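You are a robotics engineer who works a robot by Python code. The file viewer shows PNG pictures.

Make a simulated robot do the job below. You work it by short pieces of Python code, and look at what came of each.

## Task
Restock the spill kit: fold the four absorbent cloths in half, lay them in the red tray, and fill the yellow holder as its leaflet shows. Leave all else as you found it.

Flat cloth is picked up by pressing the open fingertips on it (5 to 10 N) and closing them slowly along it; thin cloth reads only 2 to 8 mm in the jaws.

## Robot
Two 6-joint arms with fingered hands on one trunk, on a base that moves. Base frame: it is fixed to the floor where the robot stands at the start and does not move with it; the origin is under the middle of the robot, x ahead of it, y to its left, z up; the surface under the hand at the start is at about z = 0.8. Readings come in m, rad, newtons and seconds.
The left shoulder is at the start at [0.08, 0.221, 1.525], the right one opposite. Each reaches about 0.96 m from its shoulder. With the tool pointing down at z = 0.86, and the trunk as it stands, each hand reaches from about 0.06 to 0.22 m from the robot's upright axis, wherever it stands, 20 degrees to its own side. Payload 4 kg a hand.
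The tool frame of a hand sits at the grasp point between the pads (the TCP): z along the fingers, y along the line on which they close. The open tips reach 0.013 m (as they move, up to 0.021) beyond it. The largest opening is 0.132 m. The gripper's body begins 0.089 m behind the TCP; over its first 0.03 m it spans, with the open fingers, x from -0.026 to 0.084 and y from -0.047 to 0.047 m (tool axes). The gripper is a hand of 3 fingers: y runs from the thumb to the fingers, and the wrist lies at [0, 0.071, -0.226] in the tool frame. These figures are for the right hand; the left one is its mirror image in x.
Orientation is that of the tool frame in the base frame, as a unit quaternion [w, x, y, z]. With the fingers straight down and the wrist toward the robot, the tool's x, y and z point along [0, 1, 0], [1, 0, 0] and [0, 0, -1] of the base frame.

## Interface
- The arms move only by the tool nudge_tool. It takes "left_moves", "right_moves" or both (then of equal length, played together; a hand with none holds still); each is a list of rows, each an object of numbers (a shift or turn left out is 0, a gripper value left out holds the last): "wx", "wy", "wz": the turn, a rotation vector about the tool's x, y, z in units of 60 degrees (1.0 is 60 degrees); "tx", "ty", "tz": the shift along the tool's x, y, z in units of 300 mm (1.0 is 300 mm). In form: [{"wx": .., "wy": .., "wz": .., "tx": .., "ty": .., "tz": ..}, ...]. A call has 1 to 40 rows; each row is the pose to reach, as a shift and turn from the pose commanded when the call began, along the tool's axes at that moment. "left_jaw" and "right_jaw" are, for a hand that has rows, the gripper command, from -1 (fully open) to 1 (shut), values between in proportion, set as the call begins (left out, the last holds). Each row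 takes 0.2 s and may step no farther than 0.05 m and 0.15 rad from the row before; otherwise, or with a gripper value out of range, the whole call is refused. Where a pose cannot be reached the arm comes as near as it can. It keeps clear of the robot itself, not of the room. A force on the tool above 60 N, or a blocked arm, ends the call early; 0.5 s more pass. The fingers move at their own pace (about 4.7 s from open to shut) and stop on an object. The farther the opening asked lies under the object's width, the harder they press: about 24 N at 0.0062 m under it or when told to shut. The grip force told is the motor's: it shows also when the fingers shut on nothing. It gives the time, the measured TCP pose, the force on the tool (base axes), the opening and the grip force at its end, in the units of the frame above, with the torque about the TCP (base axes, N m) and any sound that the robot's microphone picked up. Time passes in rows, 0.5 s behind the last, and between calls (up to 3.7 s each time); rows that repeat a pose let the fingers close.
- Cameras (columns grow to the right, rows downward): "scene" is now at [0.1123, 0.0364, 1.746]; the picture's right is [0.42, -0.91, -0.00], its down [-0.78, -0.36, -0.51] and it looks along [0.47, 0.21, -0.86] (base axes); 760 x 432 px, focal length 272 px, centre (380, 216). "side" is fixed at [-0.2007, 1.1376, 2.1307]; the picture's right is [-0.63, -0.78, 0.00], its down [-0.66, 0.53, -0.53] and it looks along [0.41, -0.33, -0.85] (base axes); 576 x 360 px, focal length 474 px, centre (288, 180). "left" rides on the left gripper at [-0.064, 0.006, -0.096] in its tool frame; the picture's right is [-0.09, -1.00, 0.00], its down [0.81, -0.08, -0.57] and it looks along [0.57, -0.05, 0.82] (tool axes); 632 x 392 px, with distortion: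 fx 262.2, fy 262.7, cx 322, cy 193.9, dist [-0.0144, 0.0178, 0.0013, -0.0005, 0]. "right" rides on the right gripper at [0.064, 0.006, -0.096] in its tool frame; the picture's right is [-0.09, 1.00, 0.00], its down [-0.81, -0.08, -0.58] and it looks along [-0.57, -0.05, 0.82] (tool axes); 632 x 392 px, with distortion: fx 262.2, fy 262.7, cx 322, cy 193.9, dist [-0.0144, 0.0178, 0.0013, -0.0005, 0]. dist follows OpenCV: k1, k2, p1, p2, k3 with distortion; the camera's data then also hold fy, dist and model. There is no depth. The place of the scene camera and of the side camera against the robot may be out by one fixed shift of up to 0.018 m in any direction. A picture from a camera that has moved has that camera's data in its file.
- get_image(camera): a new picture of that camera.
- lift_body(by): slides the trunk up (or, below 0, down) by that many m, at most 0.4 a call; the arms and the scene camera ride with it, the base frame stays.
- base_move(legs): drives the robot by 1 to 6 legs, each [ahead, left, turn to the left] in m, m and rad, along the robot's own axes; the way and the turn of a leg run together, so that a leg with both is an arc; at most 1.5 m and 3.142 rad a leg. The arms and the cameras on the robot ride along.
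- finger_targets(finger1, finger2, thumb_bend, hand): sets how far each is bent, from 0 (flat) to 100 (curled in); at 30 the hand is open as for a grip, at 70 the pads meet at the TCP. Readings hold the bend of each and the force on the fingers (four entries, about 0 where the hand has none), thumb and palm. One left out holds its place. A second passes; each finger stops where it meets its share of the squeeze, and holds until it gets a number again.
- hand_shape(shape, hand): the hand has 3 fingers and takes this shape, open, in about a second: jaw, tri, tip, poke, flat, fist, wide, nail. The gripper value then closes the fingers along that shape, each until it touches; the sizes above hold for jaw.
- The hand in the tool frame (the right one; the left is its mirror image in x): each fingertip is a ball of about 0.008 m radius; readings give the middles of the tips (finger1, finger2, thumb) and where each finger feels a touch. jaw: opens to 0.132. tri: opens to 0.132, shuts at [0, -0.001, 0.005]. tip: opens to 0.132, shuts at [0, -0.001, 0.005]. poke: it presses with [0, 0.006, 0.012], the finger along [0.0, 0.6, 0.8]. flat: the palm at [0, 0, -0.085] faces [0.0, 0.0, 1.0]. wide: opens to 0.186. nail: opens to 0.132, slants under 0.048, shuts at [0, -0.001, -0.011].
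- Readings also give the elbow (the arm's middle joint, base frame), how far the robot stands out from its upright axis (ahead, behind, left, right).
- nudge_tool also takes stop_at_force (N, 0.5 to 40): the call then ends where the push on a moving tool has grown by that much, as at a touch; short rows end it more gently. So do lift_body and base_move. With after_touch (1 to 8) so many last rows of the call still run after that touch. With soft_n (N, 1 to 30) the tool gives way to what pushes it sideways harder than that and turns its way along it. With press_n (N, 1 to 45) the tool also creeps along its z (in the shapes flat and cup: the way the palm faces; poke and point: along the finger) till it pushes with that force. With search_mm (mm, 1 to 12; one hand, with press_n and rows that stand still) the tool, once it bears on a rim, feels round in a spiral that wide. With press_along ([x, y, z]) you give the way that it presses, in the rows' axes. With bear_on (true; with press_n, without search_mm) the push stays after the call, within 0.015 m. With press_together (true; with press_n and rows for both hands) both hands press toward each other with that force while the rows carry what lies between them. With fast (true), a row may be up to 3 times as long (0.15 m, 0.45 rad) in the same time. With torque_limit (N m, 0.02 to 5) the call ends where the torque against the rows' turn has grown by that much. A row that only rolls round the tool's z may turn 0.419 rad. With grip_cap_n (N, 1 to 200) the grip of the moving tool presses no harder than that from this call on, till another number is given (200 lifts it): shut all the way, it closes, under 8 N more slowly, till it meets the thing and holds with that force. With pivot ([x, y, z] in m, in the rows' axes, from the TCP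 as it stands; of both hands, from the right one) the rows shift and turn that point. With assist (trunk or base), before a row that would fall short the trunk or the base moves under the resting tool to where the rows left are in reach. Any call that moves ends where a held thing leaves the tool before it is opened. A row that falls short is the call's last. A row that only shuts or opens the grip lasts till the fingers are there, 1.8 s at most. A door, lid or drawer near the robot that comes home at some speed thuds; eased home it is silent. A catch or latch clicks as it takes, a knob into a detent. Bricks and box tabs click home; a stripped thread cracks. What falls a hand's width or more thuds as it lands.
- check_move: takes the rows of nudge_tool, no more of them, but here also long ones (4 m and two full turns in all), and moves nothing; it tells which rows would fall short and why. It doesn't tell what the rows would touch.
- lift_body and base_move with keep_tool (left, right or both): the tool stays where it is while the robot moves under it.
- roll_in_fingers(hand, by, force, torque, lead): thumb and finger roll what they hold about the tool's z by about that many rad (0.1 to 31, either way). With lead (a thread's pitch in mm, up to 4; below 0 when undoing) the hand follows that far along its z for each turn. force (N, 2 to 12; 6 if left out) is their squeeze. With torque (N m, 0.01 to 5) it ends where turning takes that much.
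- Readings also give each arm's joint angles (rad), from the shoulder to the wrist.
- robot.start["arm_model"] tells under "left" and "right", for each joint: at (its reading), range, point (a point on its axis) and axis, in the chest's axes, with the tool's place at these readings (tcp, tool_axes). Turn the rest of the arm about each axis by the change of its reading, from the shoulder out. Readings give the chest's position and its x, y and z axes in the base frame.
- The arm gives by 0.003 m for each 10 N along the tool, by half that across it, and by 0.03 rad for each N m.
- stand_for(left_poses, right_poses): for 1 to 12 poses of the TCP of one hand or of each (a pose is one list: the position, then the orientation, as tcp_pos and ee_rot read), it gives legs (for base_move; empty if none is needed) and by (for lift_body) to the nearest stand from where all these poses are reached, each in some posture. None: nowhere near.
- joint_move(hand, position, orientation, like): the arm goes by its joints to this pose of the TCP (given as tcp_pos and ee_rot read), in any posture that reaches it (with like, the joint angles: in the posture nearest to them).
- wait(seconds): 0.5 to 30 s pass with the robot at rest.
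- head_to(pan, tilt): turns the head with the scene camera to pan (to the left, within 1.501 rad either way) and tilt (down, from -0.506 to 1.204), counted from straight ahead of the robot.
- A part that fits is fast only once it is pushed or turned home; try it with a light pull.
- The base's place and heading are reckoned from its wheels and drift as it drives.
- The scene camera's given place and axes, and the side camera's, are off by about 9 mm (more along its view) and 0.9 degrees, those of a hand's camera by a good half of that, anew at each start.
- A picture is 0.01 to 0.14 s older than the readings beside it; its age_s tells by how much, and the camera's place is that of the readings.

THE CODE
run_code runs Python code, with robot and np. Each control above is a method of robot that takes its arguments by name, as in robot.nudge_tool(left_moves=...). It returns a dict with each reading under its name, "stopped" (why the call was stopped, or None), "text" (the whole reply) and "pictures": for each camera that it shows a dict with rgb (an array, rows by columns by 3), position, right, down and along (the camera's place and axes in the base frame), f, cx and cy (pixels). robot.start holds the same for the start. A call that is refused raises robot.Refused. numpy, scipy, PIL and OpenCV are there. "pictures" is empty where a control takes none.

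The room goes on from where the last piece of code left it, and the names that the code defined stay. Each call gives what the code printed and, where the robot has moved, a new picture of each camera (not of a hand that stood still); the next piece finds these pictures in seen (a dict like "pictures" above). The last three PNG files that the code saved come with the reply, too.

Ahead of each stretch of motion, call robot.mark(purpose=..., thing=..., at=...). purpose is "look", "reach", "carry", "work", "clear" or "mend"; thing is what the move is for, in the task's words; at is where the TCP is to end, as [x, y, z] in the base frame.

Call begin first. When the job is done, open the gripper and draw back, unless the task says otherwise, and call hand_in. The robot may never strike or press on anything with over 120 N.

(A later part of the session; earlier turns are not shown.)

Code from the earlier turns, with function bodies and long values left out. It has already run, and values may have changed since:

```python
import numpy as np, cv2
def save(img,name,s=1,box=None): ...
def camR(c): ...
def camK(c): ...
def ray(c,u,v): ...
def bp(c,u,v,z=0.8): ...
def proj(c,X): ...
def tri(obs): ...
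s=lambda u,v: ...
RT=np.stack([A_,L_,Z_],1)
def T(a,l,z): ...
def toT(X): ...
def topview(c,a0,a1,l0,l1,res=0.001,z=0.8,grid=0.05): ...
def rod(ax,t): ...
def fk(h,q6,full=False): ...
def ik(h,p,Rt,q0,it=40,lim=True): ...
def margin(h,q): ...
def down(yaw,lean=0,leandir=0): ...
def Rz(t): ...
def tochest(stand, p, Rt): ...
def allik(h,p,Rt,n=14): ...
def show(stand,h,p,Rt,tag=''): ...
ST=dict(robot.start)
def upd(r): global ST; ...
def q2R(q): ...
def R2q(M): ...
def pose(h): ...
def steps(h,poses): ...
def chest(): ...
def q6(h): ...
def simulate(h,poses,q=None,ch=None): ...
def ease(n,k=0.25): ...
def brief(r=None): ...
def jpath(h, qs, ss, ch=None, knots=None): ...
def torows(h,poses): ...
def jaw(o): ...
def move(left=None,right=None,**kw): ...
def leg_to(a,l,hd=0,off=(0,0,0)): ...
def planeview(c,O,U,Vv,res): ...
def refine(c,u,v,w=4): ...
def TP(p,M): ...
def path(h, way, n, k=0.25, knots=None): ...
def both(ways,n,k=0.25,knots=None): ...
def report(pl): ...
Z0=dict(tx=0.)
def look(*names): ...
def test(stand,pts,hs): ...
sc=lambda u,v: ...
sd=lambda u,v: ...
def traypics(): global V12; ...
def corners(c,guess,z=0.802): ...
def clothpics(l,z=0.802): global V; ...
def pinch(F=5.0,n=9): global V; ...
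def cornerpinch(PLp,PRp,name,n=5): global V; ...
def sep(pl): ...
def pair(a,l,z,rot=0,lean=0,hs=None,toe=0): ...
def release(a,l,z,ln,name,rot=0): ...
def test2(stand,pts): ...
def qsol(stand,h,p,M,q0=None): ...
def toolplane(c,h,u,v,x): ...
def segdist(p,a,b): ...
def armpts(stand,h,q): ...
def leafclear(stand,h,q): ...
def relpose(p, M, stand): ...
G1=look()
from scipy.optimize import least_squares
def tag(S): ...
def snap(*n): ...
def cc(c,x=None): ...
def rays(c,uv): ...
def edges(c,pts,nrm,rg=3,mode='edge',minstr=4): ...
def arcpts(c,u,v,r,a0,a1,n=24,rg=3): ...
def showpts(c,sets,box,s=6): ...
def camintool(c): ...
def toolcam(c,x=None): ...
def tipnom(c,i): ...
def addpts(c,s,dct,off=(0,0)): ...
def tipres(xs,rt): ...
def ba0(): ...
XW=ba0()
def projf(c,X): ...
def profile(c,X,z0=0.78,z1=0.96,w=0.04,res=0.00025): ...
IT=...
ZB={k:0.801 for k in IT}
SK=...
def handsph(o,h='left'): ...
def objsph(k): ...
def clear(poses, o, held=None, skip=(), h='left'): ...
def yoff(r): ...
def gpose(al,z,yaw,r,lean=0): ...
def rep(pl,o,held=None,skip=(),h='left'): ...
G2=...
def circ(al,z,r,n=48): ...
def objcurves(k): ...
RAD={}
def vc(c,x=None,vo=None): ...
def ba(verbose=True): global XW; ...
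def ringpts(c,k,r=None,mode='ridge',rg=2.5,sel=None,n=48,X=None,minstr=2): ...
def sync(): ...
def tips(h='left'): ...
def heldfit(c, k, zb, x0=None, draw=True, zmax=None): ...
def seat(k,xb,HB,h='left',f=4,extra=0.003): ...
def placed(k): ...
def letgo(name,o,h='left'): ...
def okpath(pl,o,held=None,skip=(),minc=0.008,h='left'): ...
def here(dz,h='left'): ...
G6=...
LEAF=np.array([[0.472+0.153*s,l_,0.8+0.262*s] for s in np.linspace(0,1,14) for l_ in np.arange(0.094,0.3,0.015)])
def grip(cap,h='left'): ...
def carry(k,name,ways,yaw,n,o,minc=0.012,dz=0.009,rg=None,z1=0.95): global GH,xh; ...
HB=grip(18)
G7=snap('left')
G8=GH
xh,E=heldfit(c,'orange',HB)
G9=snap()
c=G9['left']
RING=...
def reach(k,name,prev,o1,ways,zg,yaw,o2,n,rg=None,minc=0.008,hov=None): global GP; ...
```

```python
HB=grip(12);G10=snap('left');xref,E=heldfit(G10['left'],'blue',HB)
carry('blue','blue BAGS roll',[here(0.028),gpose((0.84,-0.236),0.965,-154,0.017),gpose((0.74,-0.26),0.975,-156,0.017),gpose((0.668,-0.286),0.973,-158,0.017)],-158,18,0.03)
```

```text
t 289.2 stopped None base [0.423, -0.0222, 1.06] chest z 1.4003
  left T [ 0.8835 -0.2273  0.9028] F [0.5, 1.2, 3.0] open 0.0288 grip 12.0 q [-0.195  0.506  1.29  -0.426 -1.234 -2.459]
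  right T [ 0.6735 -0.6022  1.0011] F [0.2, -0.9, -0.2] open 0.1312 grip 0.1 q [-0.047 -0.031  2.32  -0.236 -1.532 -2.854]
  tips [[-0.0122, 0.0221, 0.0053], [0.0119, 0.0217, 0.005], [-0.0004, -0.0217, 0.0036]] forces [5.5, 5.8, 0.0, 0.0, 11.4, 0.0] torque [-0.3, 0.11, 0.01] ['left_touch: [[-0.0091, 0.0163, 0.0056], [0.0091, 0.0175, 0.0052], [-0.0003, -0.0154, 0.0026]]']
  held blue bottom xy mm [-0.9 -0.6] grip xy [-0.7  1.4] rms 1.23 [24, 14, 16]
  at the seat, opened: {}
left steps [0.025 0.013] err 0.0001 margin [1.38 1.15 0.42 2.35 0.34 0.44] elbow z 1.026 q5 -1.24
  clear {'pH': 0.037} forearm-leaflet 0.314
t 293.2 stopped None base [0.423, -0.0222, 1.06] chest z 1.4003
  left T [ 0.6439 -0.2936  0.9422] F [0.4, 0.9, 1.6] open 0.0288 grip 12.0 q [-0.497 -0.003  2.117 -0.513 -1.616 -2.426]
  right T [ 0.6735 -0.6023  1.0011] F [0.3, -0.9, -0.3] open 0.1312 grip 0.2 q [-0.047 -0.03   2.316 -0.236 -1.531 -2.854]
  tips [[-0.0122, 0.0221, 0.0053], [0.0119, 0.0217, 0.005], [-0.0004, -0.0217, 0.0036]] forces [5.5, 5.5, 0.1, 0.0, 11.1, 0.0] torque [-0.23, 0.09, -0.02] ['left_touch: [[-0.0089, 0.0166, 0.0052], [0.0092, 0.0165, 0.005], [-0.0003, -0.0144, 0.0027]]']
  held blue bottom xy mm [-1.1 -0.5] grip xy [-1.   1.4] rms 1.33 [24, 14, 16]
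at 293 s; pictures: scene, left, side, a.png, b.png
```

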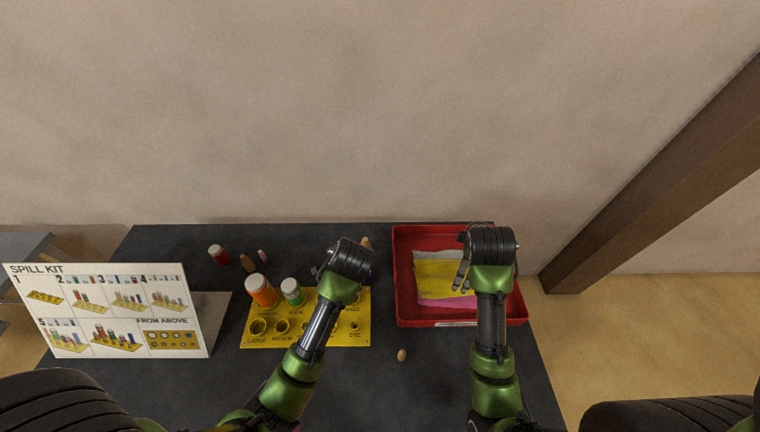

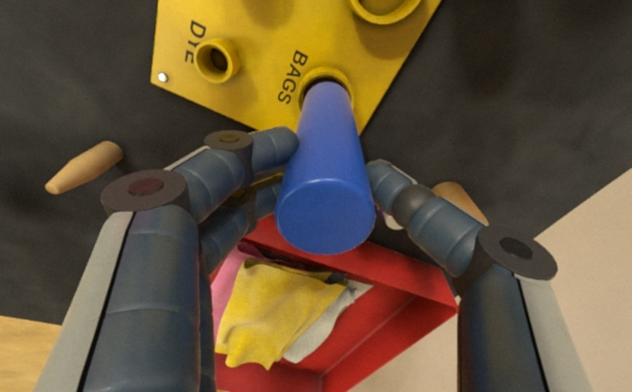

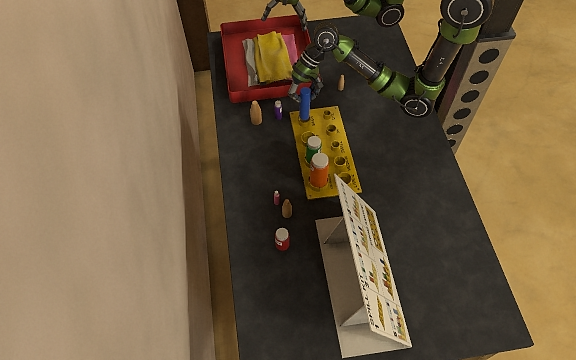

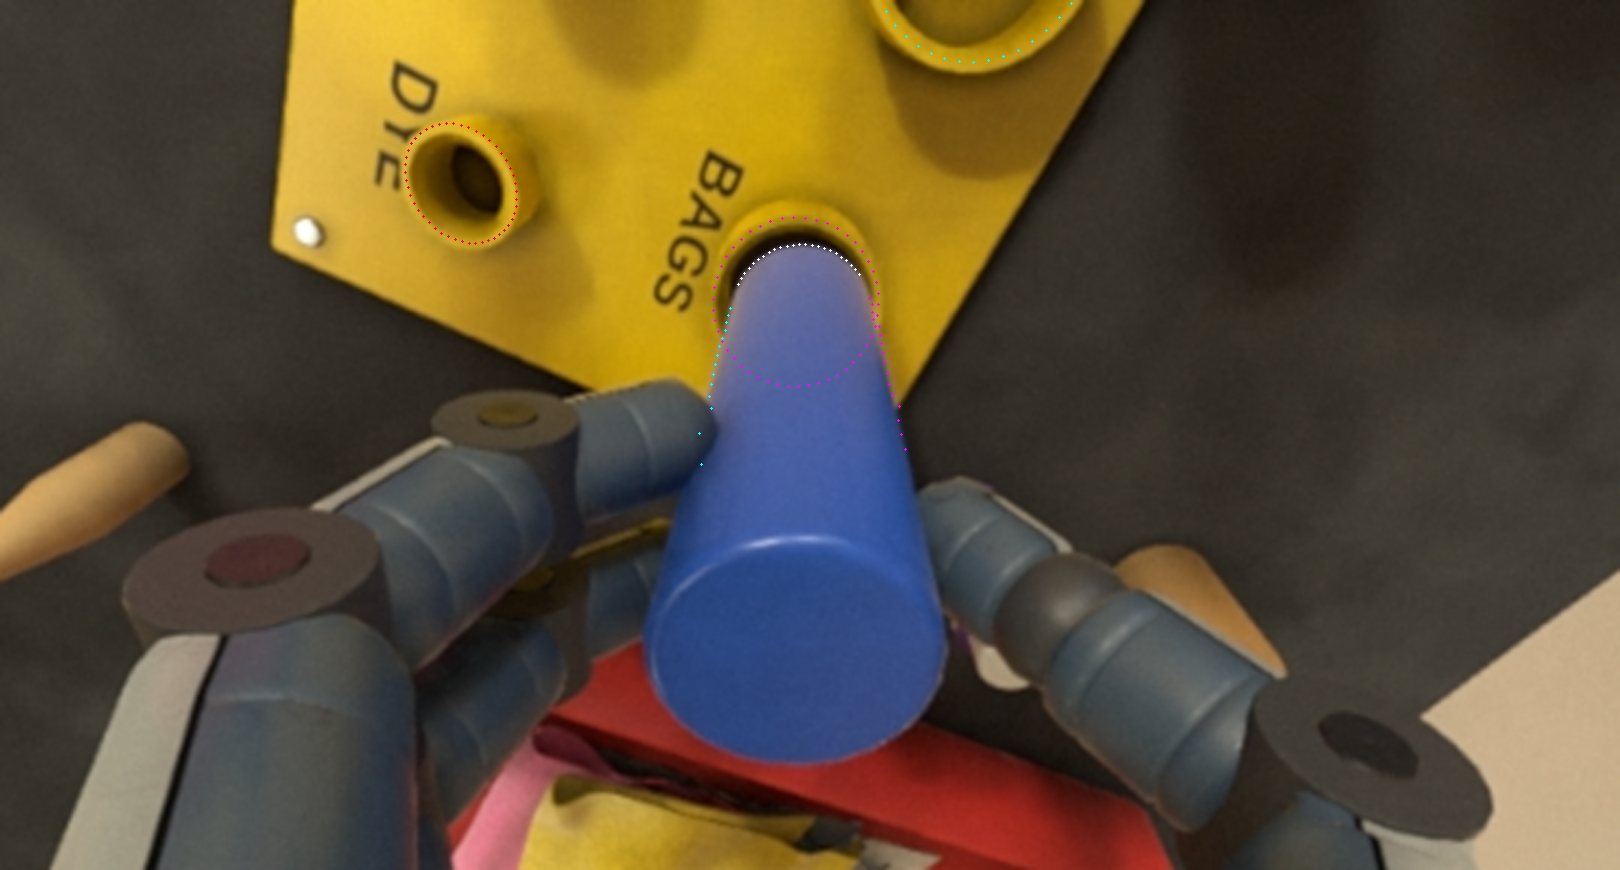

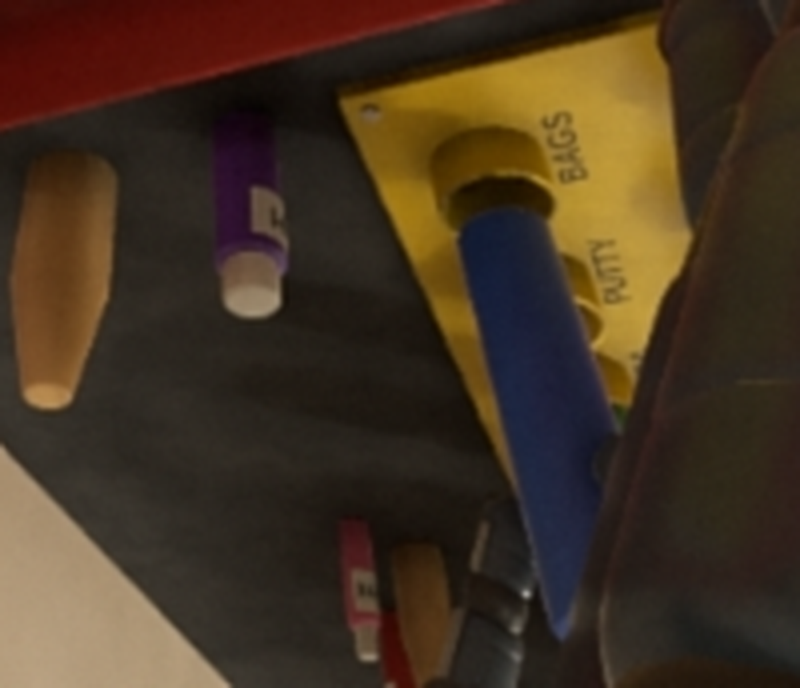

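```python
G11=GH;c=G11['left']
RING+=[(c,'s_dye',ringpts(c,'s_dye')),(c,'s_red',ringpts(c,'s_red')),(c,'s_blue',ringpts(c,'s_blue',sel=lambda uv:uv[:,1]<92))]
addpts(c,3,dict(screwNR=(309,231)),off=(60,0))
ba(False);sync();print({k:np.round(v,4).tolist() for k,v in SK.items()})
IT['blue'][3]=0.0175
xh,E=heldfit(c,'blue',HB)
seat('blue',xh,HB)
G12=snap();save(G12['left']['rgb'],'a.png',2)
c=G2['scene']
for z in (0.875,0.88,0.885,0.89): print(z,toT(bp(vc(c),190+190.5/8-.5,230+155.5/8-.5,z)))
save(G12['scene']['rgb'],'b.png',14,(200,235,280,280))
save(G12['side']['rgb'],'c.png',14,(260,180,310,260))
```

```text
left [-4.1  3.1  1.7 -6.7  8.5 -4.6] [0.4 0.4 0.5 2.9 2.3 1.7]
right [ 4.   0.8 -0.8  5.6 -1.7 -0.2] [0.4 0.3 0.4 2.  2.5 2. ]
scene [  4.   -0.5 -12.    7.2   2.7  -6.7] [5.5 5.6 2.8 6.4 6.1 3.5]
rt [0.008  0.0086] cost 58.0 view offs mm [0.3, 0.1, 0.2, 0.1, 0.1, 0.3, 0.1, 0.3, 0.1]
{'orange': [0.634, -0.0339], 'green': [0.6367, -0.1206], 'red': [0.6399, -0.2069], 'blue': [0.6427, -0.2938], 'large': [0.5491, -0.027], 'medium': [0.5511, -0.097], 'small': [0.5533, -0.1669], 'pH': [0.5554, -0.2367], 'dye': [0.5583, -0.3065]}
  held blue bottom xy mm [-0.6 -0.5] grip xy [-0.1  1.6] rms 0.63 [24, 14, 16]
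  bottom at [ 0.6434 -0.293   0.8404] correction mm [-0.7 -0.9  0. ]
t 295.6 stopped stopped in row 8 (left hand): the force on the tool changed by as much as was asked; the commanded pose now lies on the row's line, as far along as the tool got base [0.423, -0.0222, 1.06] chest z 1.4002
  left T [ 0.6436 -0.2939  0.9104] F [0.7, 0.7, 2.8] open 0.0286 grip 11.8 q [-0.499 -0.037  2.054 -0.513 -1.534 -2.377]
  right T [ 0.6738 -0.6023  1.0008] F [-0.1, -0.7, 0.1] open 0.1312 grip 0.1 q [-0.047 -0.028  2.316 -0.236 -1.531 -2.854]
  tips [[-0.0122, 0.0221, 0.0053], [0.0122, 0.0214, 0.0046], [0.0005, -0.0219, 0.0035]] forces [5.4, 6.1, 0.1, 0.1, 11.4, 0.0] torque [-0.22, 0.12, 0.01] ['left_touch: [[-0.0088, 0.0169, 0.0052], [0.0081, 0.0164, 0.0047], [0.001, -0.0159, 0.0034]]']
  bottom z now 0.8086
0.875 [0.7776 0.1686 0.875 ]
0.88 [0.7746 0.165  0.88  ]
0.885 [0.7716 0.1615 0.885 ]
0.89 [0.7685 0.1579 0.89  ]
at 296 s; pictures: scene, left, side, a.png, b.png, c.png
```

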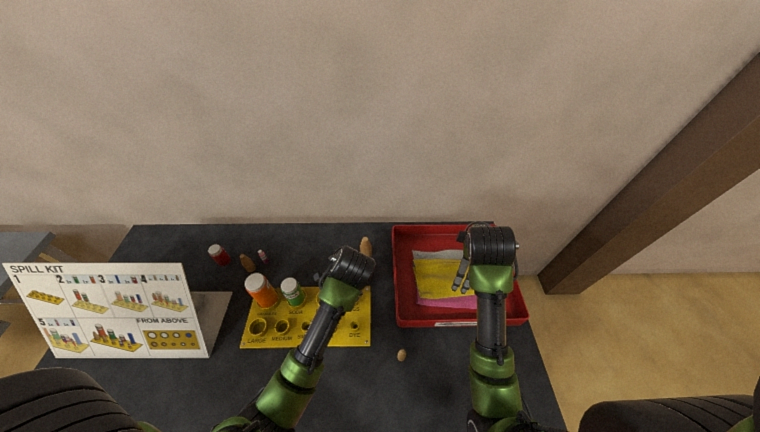

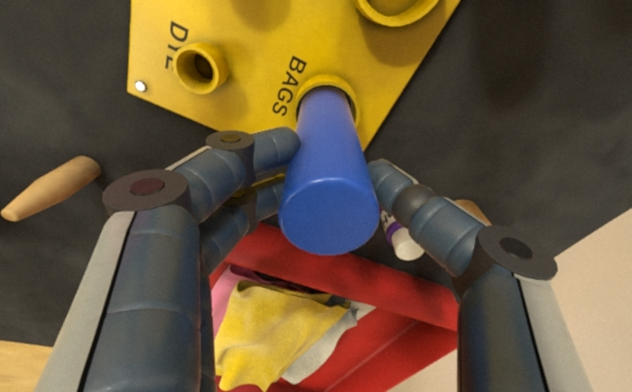

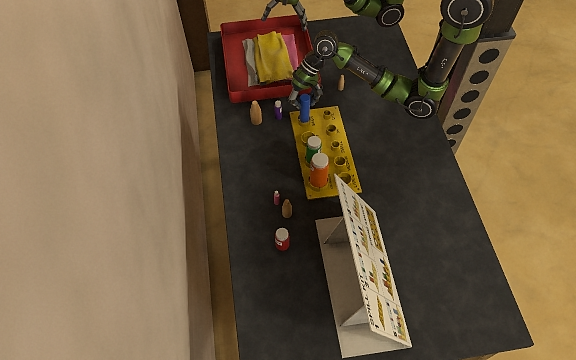

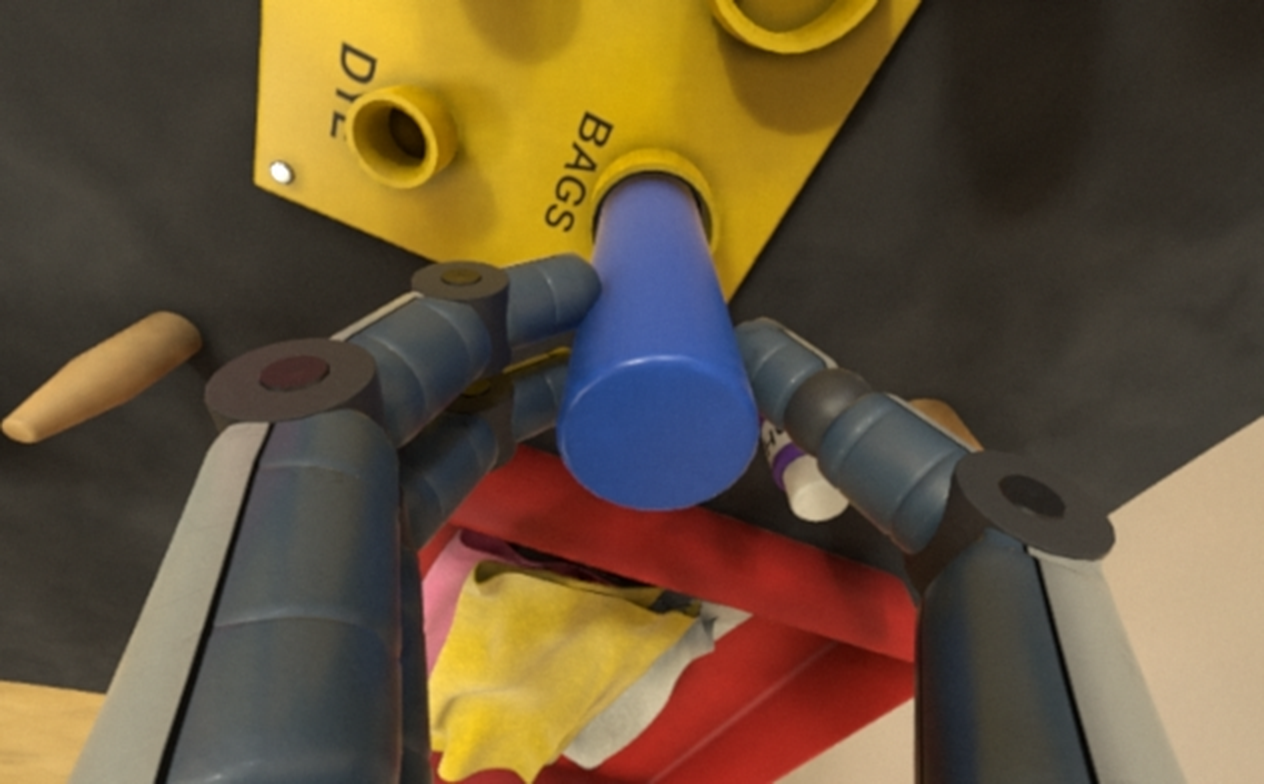

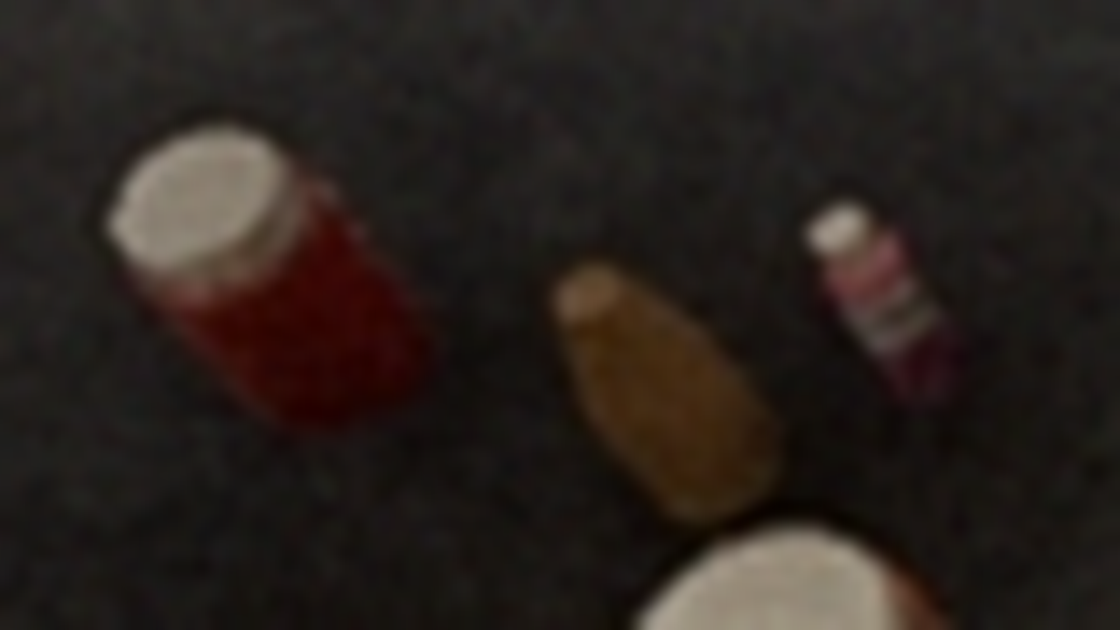

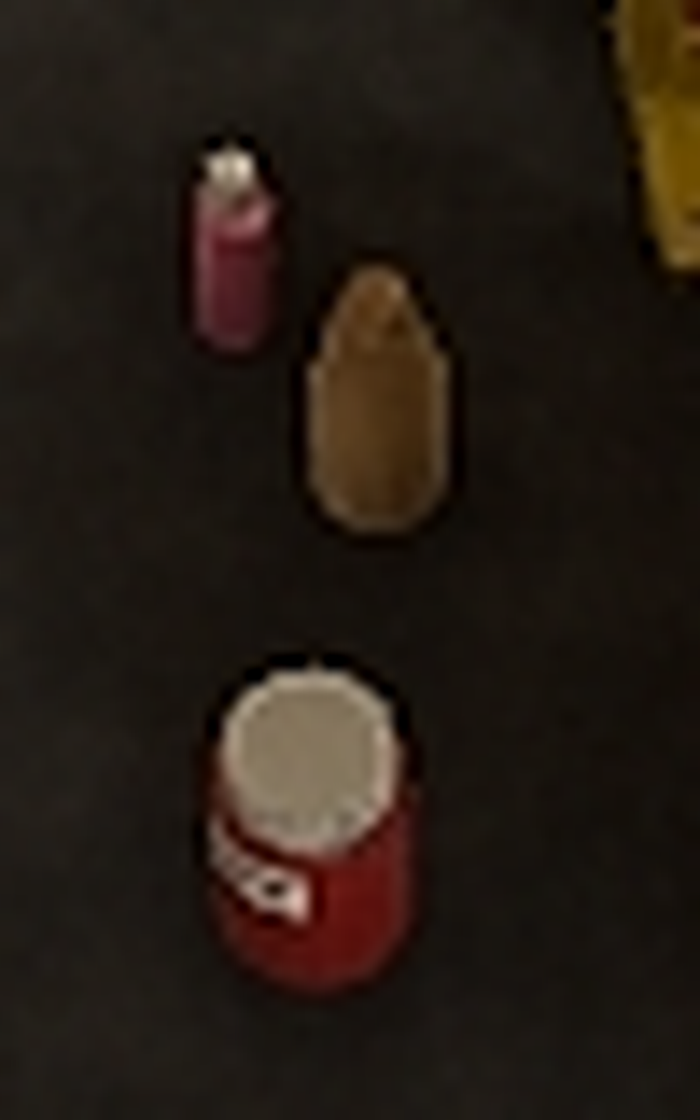

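```python
placed('blue')
cs=G12['side'];sp=lambda u,v:np.array([260+(u+.5)/14-.5,180+(v+.5)/14-.5])
offs=[sp(229,165)-projf(cs,XW['dye'])[0],sp(377,290)-projf(cs,XW['medium'])[0]];print(offs)
u,v=sp(310,745)-np.mean(offs,0)
X,e=tri([(cs,u,v),(vc(G12['scene']),200+197.5/14-.5,235+197.5/14-.5)]);print(toT(X),e)
XW['red']=X;IT['red']=[*toT(X)[:2],X[2],0.021,X[2]-0.014,0.018]
c=G8['left'];save(showpts(c,[projf(vc(c),x) for x in objcurves('red')],(540,0,632,150),5),'a.png',1)
for yaw in (-120,-110,-100,-90,-80):
    g=gpose(IT['red'],0.863,yaw,0.021);so=simulate('left',path('left',[gpose((0.75,-0.1),0.97,-130,0.02),gpose(IT['red'],0.93,yaw,0.021),g],20))
    q,e,P_=so[-1];P_=P_@RT
    print(yaw,q.round(2),round(e,4),'elbow',P_[2].round(3),'wrist',P_[4].round(3),'forearm',round(min(segdist(x,P_[3],P_[4]) for x in LEAF),3),clear([g],0.066))
```

```text
[array([-11.2585,  -2.7466]), array([-11.3069,  -3.2105])]
[0.7797 0.1667 0.8764] [array([0.8, 0.3]), array([ 0.6, -0.6])]
-120 [ 0.49  0.46  1.23 -0.38 -1.11 -2.53] 0.0 elbow [ 0.444 -0.06   1.083] wrist [0.745 0.106 1.089] forearm 0.049 {'medium': 0.027, 'red': 0.013}
-110 [ 0.48  0.49  1.2  -0.49 -1.17 -2.34] 0.0 elbow [ 0.452 -0.06   1.087] wrist [0.756 0.101 1.089] forearm 0.056 {'medium': 0.027, 'red': 0.013}
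-100 [ 0.46  0.52  1.15 -0.57 -1.25 -2.15] 0.0 elbow [ 0.461 -0.059  1.094] wrist [0.768 0.098 1.089] forearm 0.063 {'medium': 0.027, 'red': 0.013}
-90 [ 0.45  0.55  1.09 -0.63 -1.34 -1.98] 0.0 elbow [ 0.472 -0.056  1.101] wrist [0.78  0.097 1.089] forearm 0.068 {'medium': 0.027, 'red': 0.013}
-80 [ 0.44  0.59  1.02 -0.67 -1.43 -1.82] 0.0 elbow [ 0.483 -0.053  1.111] wrist [0.792 0.098 1.089] forearm 0.072 {'medium': 0.03, 'red': 0.013}
at 296 s; pictures: a.png
```

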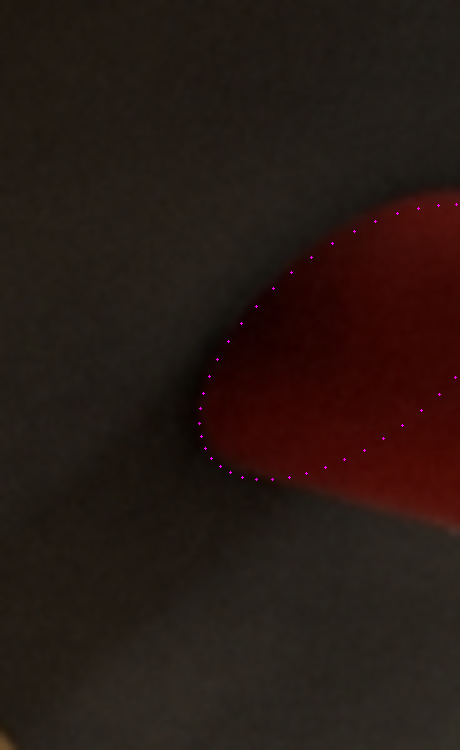

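```python
IT['red'][0]=0.7785;XW['red']=T(*IT['red'][:3])
for yaw in (-150,-160,-170): print(yaw,clear([gpose(SK['red'],0.866,yaw,0.021)],0.056,skip=('red',)))
reach('red','red PUTTY jar',('blue','blue BAGS roll'),0.052,[here(0.048),gpose((0.69,-0.23),0.982,-148,0.02),gpose((0.775,-0.03),0.972,-120,0.02),gpose((0.781,0.125),0.948,-102,0.02)],0.858,-100,0.068,26,hov=0.90)
```

```text
-150 {'green': 0.036, 'blue': 0.032}
-160 {'green': 0.032, 'blue': 0.039}
-170 {'green': 0.031}
left steps [0.017 0.028] err 0.0001 margin [1.38 1.13 0.42 2.35 0.33 0.53] elbow z 1.025 q5 -1.55
  clear {'blue': 0.009} forearm-leaflet 0.369
left steps [0.034 0.074] err 0.0001 margin [1.38 1.13 0.42 2.29 0.32 0.51] elbow z 1.025 q5 -1.24
  clear {'medium': 0.025, 'red': 0.014} forearm-leaflet 0.062
t 296.9 opening 0.0508
t 303.2 stopped None base [0.423, -0.0222, 1.06] chest z 1.4003
  left T [0.7803 0.1678 0.8592] F [0.1, 1.8, 1.1] open 0.0676 grip 0.1 q [ 0.463  0.496  1.178 -0.564 -1.25  -2.161]
  right T [ 0.6735 -0.6013  1.0012] F [0.1, -0.8, -0.2] open 0.1312 grip 0.0 q [-0.047 -0.03   2.32  -0.236 -1.532 -2.854]
at 303 s; pictures: scene, left, side, a.png
```

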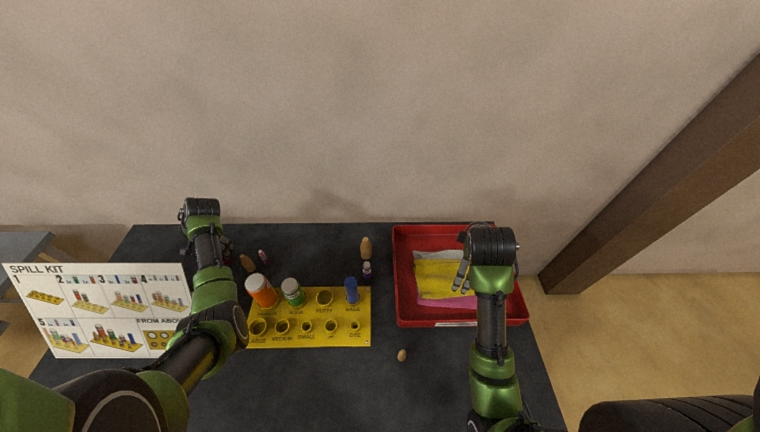

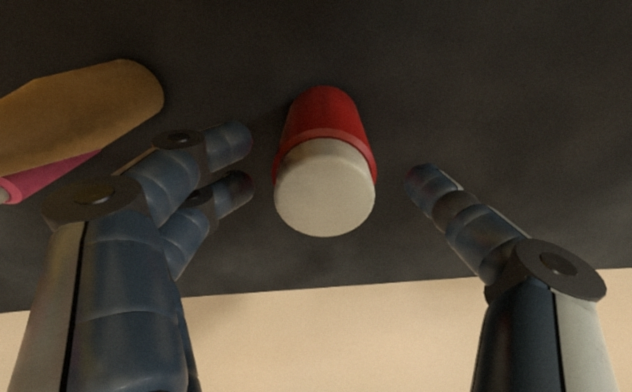

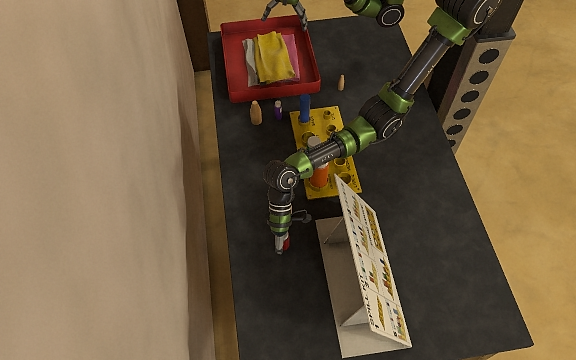

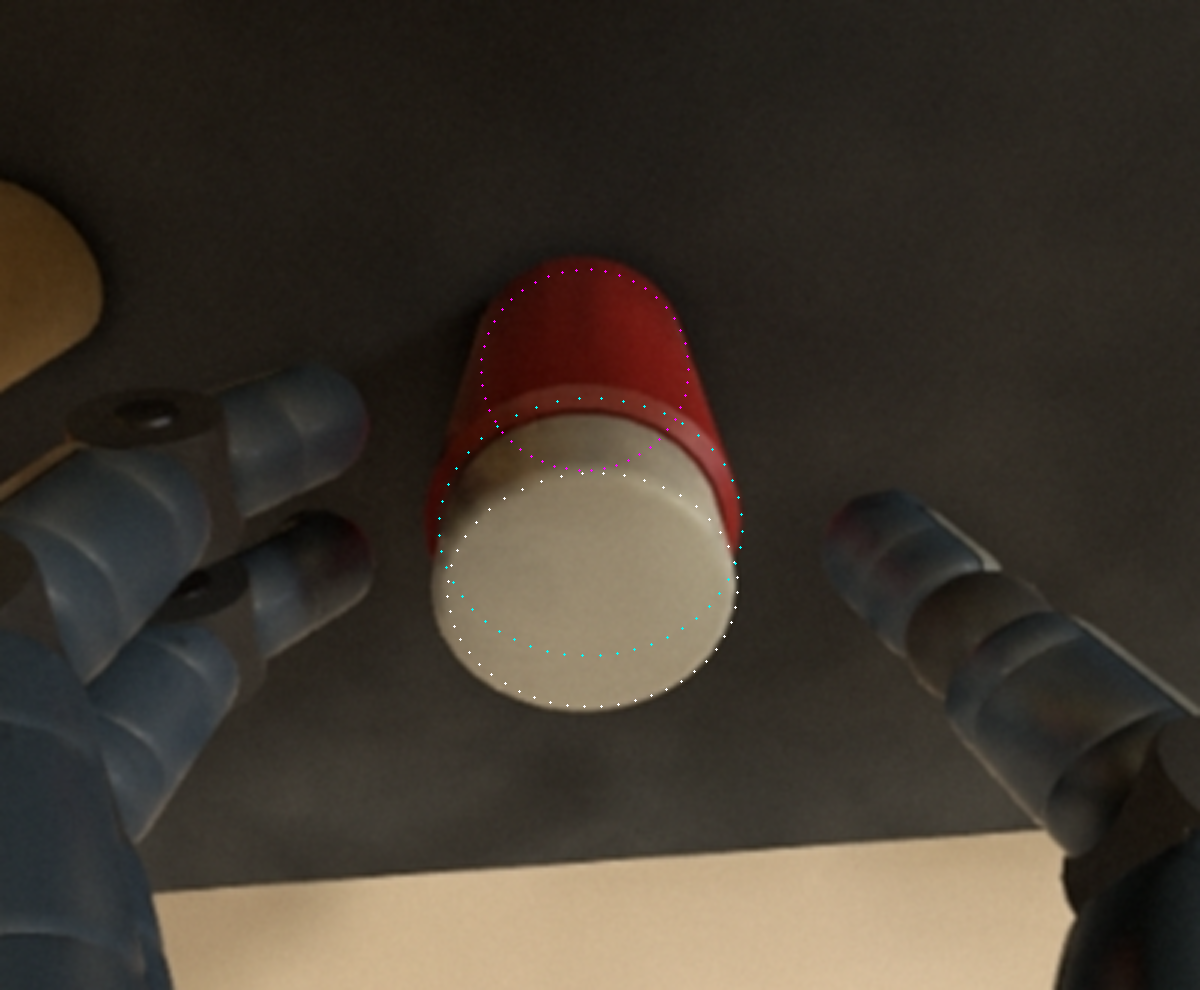

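```python
def standfit(c,k,fitr=False):
    # place of an upright item from its bottom arc and sides
    kc=vc(c);o=kc['position'];x=np.r_[T(IT[k][0],IT[k][1],0)[:2],IT[k][3]];zb=ZB[k];r0=x[2]
    for it in range(3):
        r=x[2];v=o[:2]-x[:2];L=np.linalg.norm(v);ph=np.arctan2(v[1],v[0]);al=np.arccos(r/L);th=ph+np.linspace(-al*0.8,al*0.8,24)
        sets=[np.c_[x[0]+r*np.cos(th),x[1]+r*np.sin(th),np.full(24,zb)]]+[np.array([[x[0]+r*np.cos(ph+sg*al),x[1]+r*np.sin(ph+sg*al),z] for z in np.linspace(zb+0.005,IT[k][4]-0.006,16)]) for sg in(-1,1)]
        E=[]
        for P_ in sets:
            uv=projf(kc,P_);t=np.gradient(uv,axis=0);N=np.c_[t[:,1],-t[:,0]];N/=np.linalg.norm(N,axis=1)[:,None];e,st=edges(c,uv,N,(6,3,2)[it],'edge',2.5);E.append(e[st>0])
        def f(x):
            D=rays(kc,E[0]);Q=o+D*((zb-o[2])/D[:,2])[:,None];rr=[(np.linalg.norm(Q[:,:2]-x[:2],axis=1)-x[2])/0.0003]
            D=rays(kc,np.vstack(E[1:]));n=np.cross(D,[0,0,1]);n/=np.linalg.norm(n,axis=1)[:,None];rr.append((np.abs(n[:,:2]@(x[:2]-o[:2]))-x[2])/0.0003);rr.append([(x[2]-r0)/(0.0005 if fitr else 0.00001)]);return np.concatenate(rr)
        s_=least_squares(f,x,x_scale=0.001,loss='soft_l1');x=s_.x
    al=toT(np.r_[x[:2],0])[:2];print('  stands at',al.round(4),'r %.4f'%x[2],'shift mm',((al-IT[k][:2])*1000).round(1),'rms %.2f'%np.sqrt(np.mean(s_.fun**2)),[len(e) for e in E]);return al,x[2]
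def grip2(k,cap,rg=None,h='left',fitr=True):
    al,r=standfit(GP[h],k,fitr);IT[k][:2]=al;IT[k][3]=r
    p0,R0=pose(h);g=T(al[0],al[1],p0[2])-R0[:,1]*yoff(rg or r);dv=g-p0;dv[2]=0;print('  shift mm (tool)',(R0.T@dv*1000).round(1))
    assert np.linalg.norm(dv)<0.008
    if np.linalg.norm(dv)>0.0012:
        n=int(np.ceil((ST[h+'_opening']-2*(rg or r)+0.008)/0.028/0.2))+2
        move(**{h:[(p0+dv*0.6,R0)]+[(p0+dv,R0)]*n,h+'_jaw':1},grip_cap_n=cap);brief();tips(h)
        return pose(h)[0][2]-0.801
    return grip(cap,h)
IT['red'][2]=0.877;IT['red'][4]=0.863;IT['red'][5]=0.0188
HB=grip2('red',14);G13=snap('left');xref,E=heldfit(G13['left'],'red',HB)
save(showpts(G13['left'],E,(200,50,450,260),4),'c.png',1)
```

```text
stands at [0.7765 0.1658] r 0.0214 shift mm [-2.  -0.9] rms 0.56 [24, 16, 16]
  shift mm (tool) [-3.4  1.8 -0. ]
t 305.4 stopped None base [0.423, -0.0222, 1.06] chest z 1.4003
  left T [0.7772 0.1663 0.8584] F [-0.1, 2.0, 1.0] open 0.0354 grip 13.7 q [ 0.463  0.485  1.194 -0.564 -1.255 -2.162]
  right T [ 0.6734 -0.6012  1.0013] F [-0.2, -0.7, 0.1] open 0.1312 grip 0.0 q [-0.047 -0.03   2.32  -0.236 -1.532 -2.854]
  tips [[-0.0124, 0.026, 0.0051], [0.0113, 0.0253, 0.0048], [0.0003, -0.0254, 0.0032]] forces [7.7, 6.1, 0.1, 0.0, 14.0, 0.0] torque [-0.33, 0.01, 0.03] ['left_touch: [[-0.0092, 0.0215, 0.0053], [0.0096, 0.0207, 0.0048], [0.0, -0.0187, 0.0029]]']
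  held red bottom xy mm [-0.8  0.3] grip xy [-0.8  1.9] rms 1.04 [24, 16, 16]
at 305 s; pictures: scene, left, side, c.png
```

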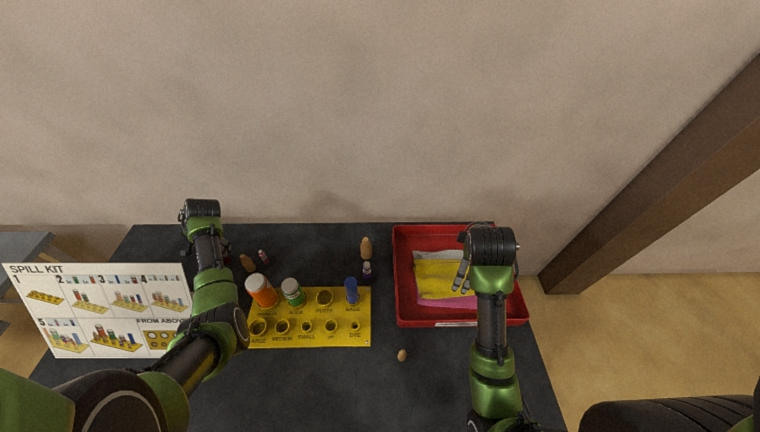

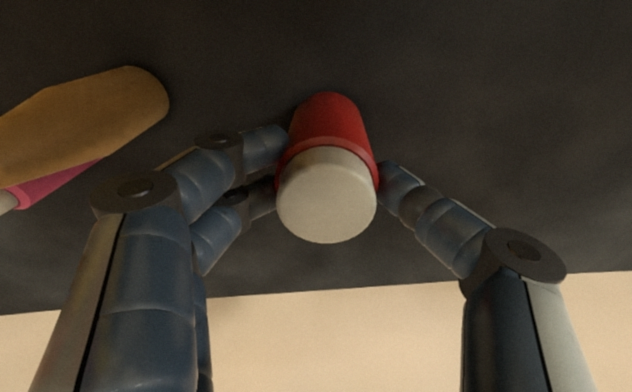

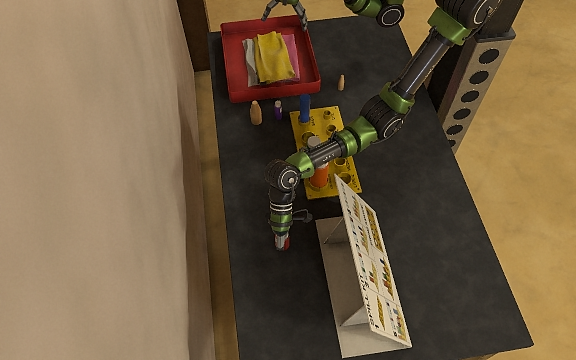

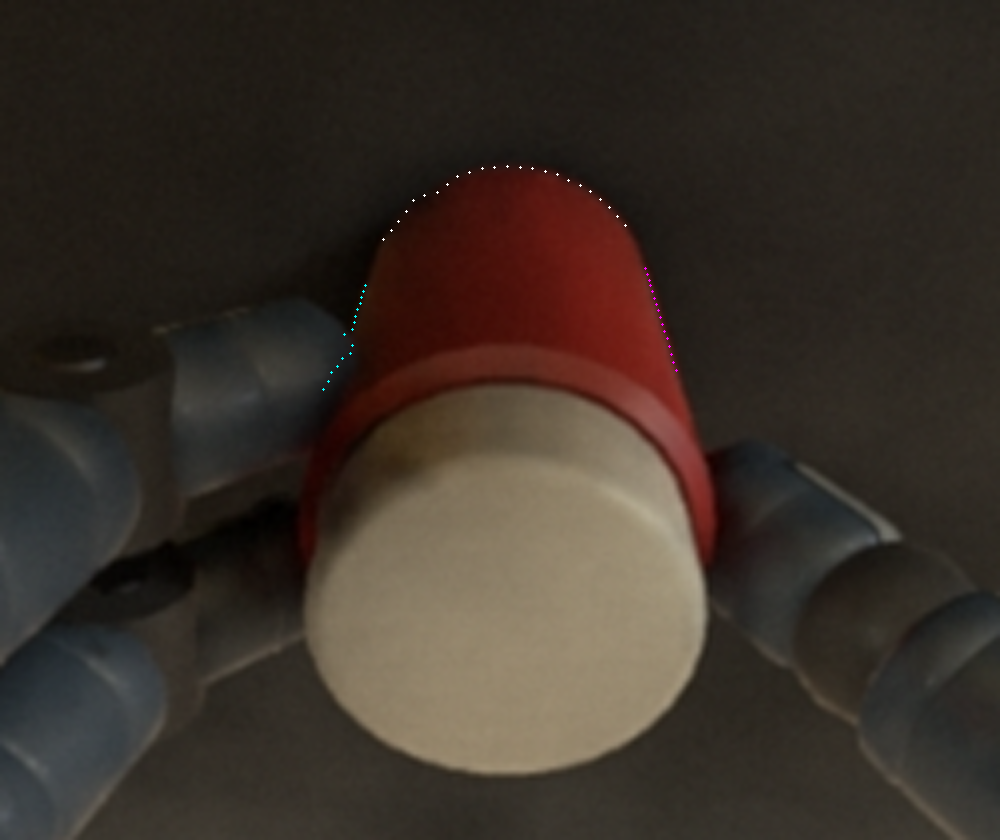

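```python
carry('red','red PUTTY jar',[here(0.055),gpose((0.781,0.125),0.962,-102,0.021),gpose((0.775,0.0),0.972,-120,0.021),gpose((0.735,-0.14),0.965,-145,0.021),gpose((0.675,-0.198),0.945,-159,0.021)],-160,26,0.036)
```

```text
at the seat, opened: {'green': 0.033, 'blue': 0.039}
left steps [0.028 0.091] err 0.0001 margin [1.41 1.01 0.41 2.3  0.43 0.33] elbow z 1.024 q5 -1.26
  clear {'blue': 0.038, 'medium': 0.026} forearm-leaflet 0.062
t 311.7 stopped None base [0.423, -0.0222, 1.06] chest z 1.4003
  left T [ 0.6424 -0.2074  0.8957] F [0.2, 2.0, 1.6] open 0.0352 grip 14.0 q [-0.257 -0.145  2.114 -0.382 -1.375 -2.583]
  right T [ 0.6734 -0.602   1.0011] F [-0.4, -0.9, -0.1] open 0.1312 grip 0.0 q [-0.047 -0.03   2.316 -0.236 -1.531 -2.854]
  tips [[-0.0124, 0.026, 0.0051], [0.0113, 0.0253, 0.0048], [0.0003, -0.0254, 0.0032]] forces [7.2, 6.0, 0.0, 0.0, 13.5, 0.0] torque [-0.39, 0.07, -0.03] ['left_touch: [[-0.0087, 0.0211, 0.0046], [0.0089, 0.0199, 0.0053], [-0.0008, -0.0191, 0.004]]']
  held red bottom xy mm [-0.8  0.8] grip xy [-1.4 -1.8] rms 1.71 [24, 15, 11]
at 312 s; pictures: scene, left, side, a.png, b.png
```

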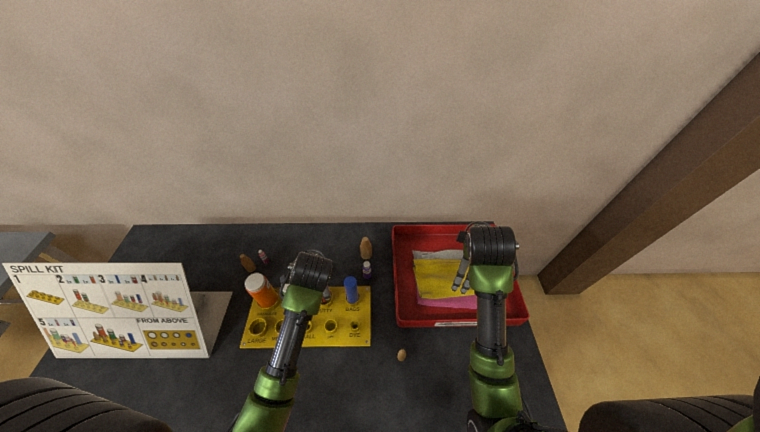

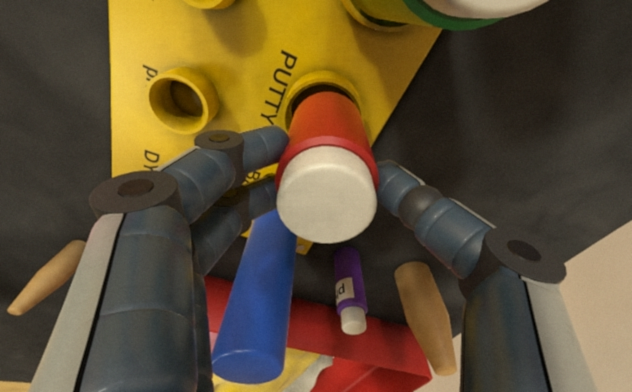

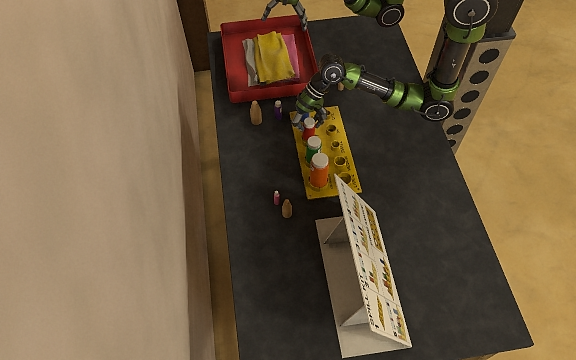

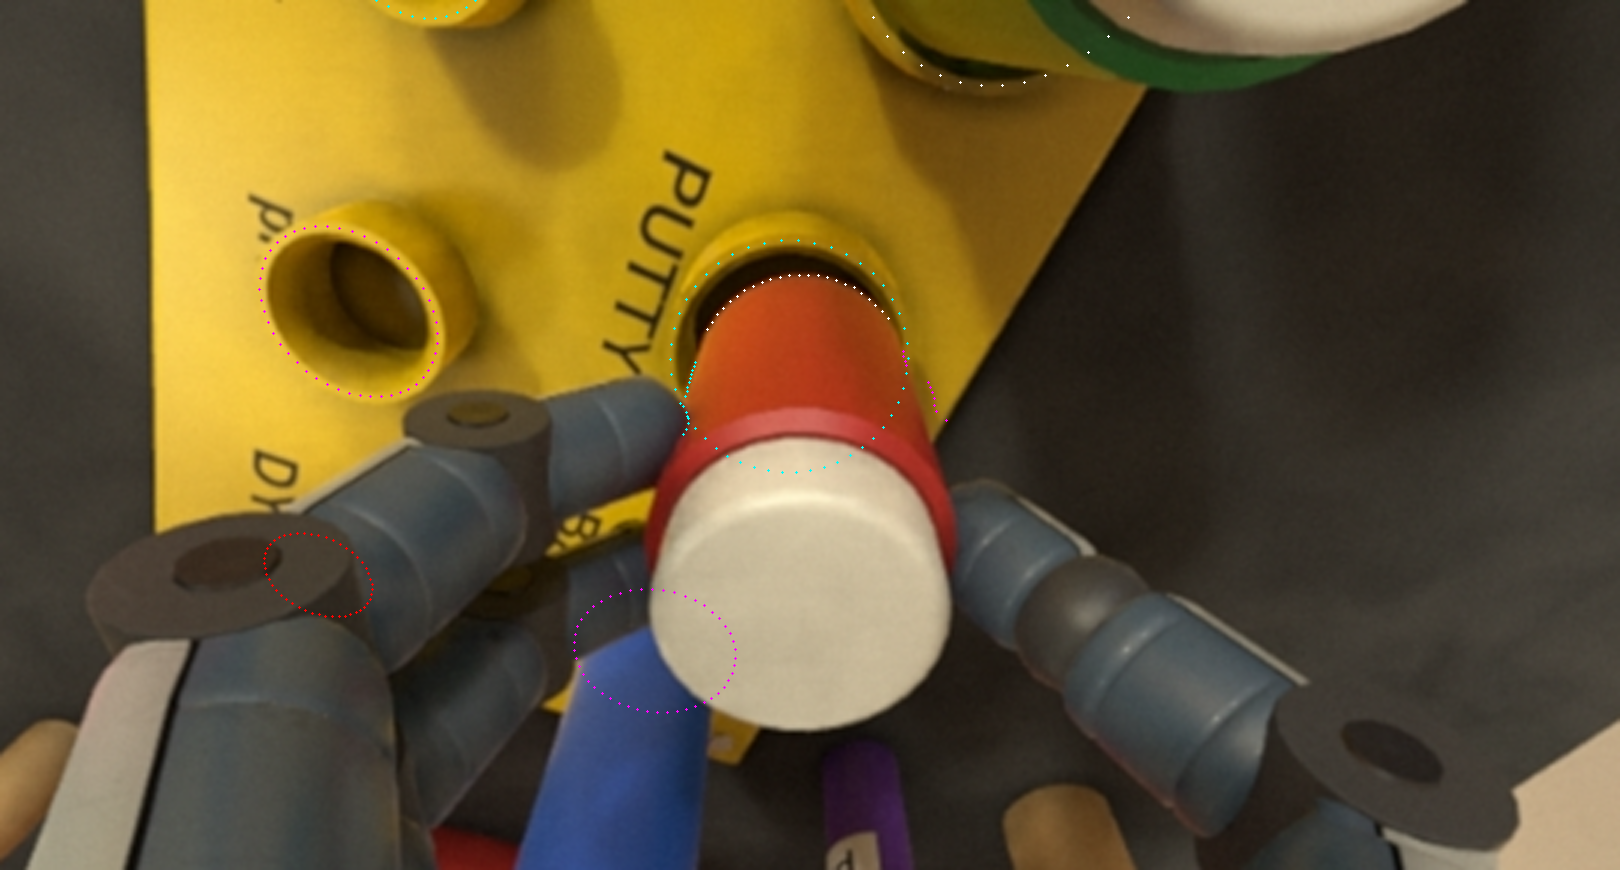

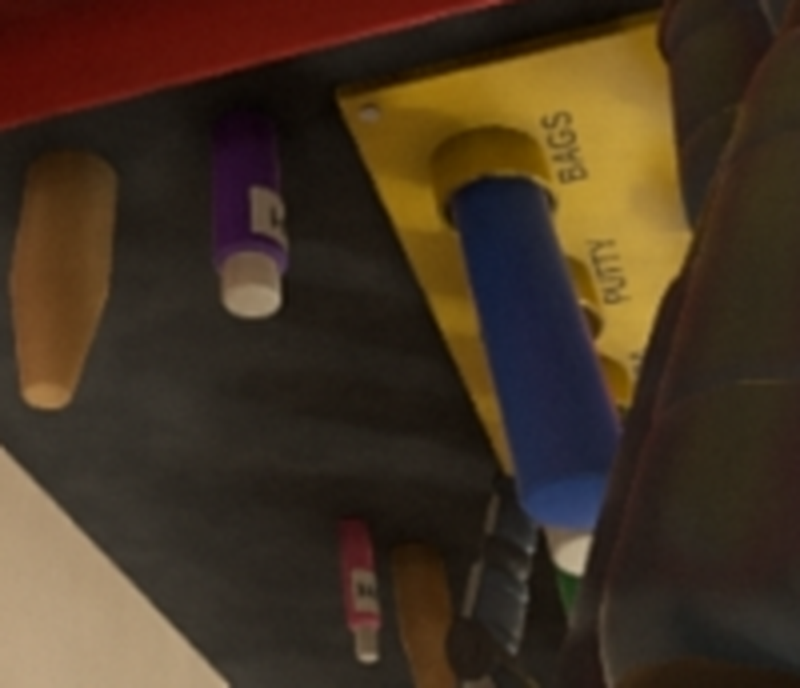

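```python
G14=GH;c=G14['left']
RING+=[(c,'s_pH',ringpts(c,'s_pH')),(c,'s_red',ringpts(c,'s_red',sel=lambda uv:uv[:,1]<105))]
addpts(G12['left'],2,dict(small=(18,429)))
ba(False);sync();print({k:np.round(v,4).tolist() for k,v in SK.items()},toT(XW['small']))
seat('red',np.array([-0.0007,0.0005]),HB)
G15=snap();save(G15['left']['rgb'],'a.png',2)
save(np.hstack([profile(G12['left'],XW['small'],0.79,0.89,0.03,0.00015),profile(G6['left'],XW['large'],0.81,0.91,0.03,0.00015),profile(G9['left'],XW['medium'],0.79,0.89,0.03,0.00015)]),'b.png',1)
```

```text
left [-4.1  3.1  1.7 -6.7  8.5 -4.9] [0.4 0.4 0.5 2.8 2.2 1.7]
right [ 4.   0.8 -0.8  5.9 -1.6 -0.1] [0.4 0.3 0.4 2.  2.4 2. ]
scene [  4.2  -0.6 -11.8   7.1   2.5  -6.8] [5.5 5.6 2.8 6.4 6.1 3.5]
rt [0.008  0.0086] cost 59.0 view offs mm [0.3, 0.2, 0.2, 0.2, 0.1, 0.1, 0.2, 0.1, 0.3, 0.1, 0.2]
{'orange': [0.6339, -0.034], 'green': [0.6367, -0.1207], 'red': [0.6399, -0.207], 'blue': [0.6427, -0.2939], 'large': [0.5491, -0.0271], 'medium': [0.5511, -0.0971], 'small': [0.5533, -0.1669], 'pH': [0.5555, -0.2368], 'dye': [0.5583, -0.3066]} [ 0.4816 -0.4411  0.8692]
  bottom at [ 0.6419 -0.2067  0.8383] correction mm [-2.  -0.3  0. ]
t 313.9 stopped stopped in row 7 (left hand): the force on the tool changed by as much as was asked; the commanded pose now lies on the row's line, as far along as the tool got base [0.423, -0.0222, 1.06] chest z 1.4003
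  left T [ 0.6402 -0.2078  0.866 ] F [0.6, 2.2, 2.5] open 0.0344 grip 14.4 q [-0.26  -0.169  2.049 -0.393 -1.293 -2.545]
  right T [ 0.6738 -0.6021  1.001 ] F [-0.6, -1.2, -0.3] open 0.1312 grip 0.0 q [-0.047 -0.028  2.316 -0.236 -1.531 -2.854]
  tips [[-0.0119, 0.025, 0.0042], [0.0129, 0.0242, 0.0045], [-0.0001, -0.026, 0.0044]] forces [6.9, 6.2, 0.0, 0.1, 13.4, 0.0] torque [-0.39, 0.15, 0.0] ['left_touch: [[-0.0089, 0.0199, 0.0052], [0.0089, 0.0192, 0.0047], [-0.0001, -0.0192, 0.004]]']
  bottom z now 0.8086
at 314 s; pictures: scene, left, side, a.png, b.png
```

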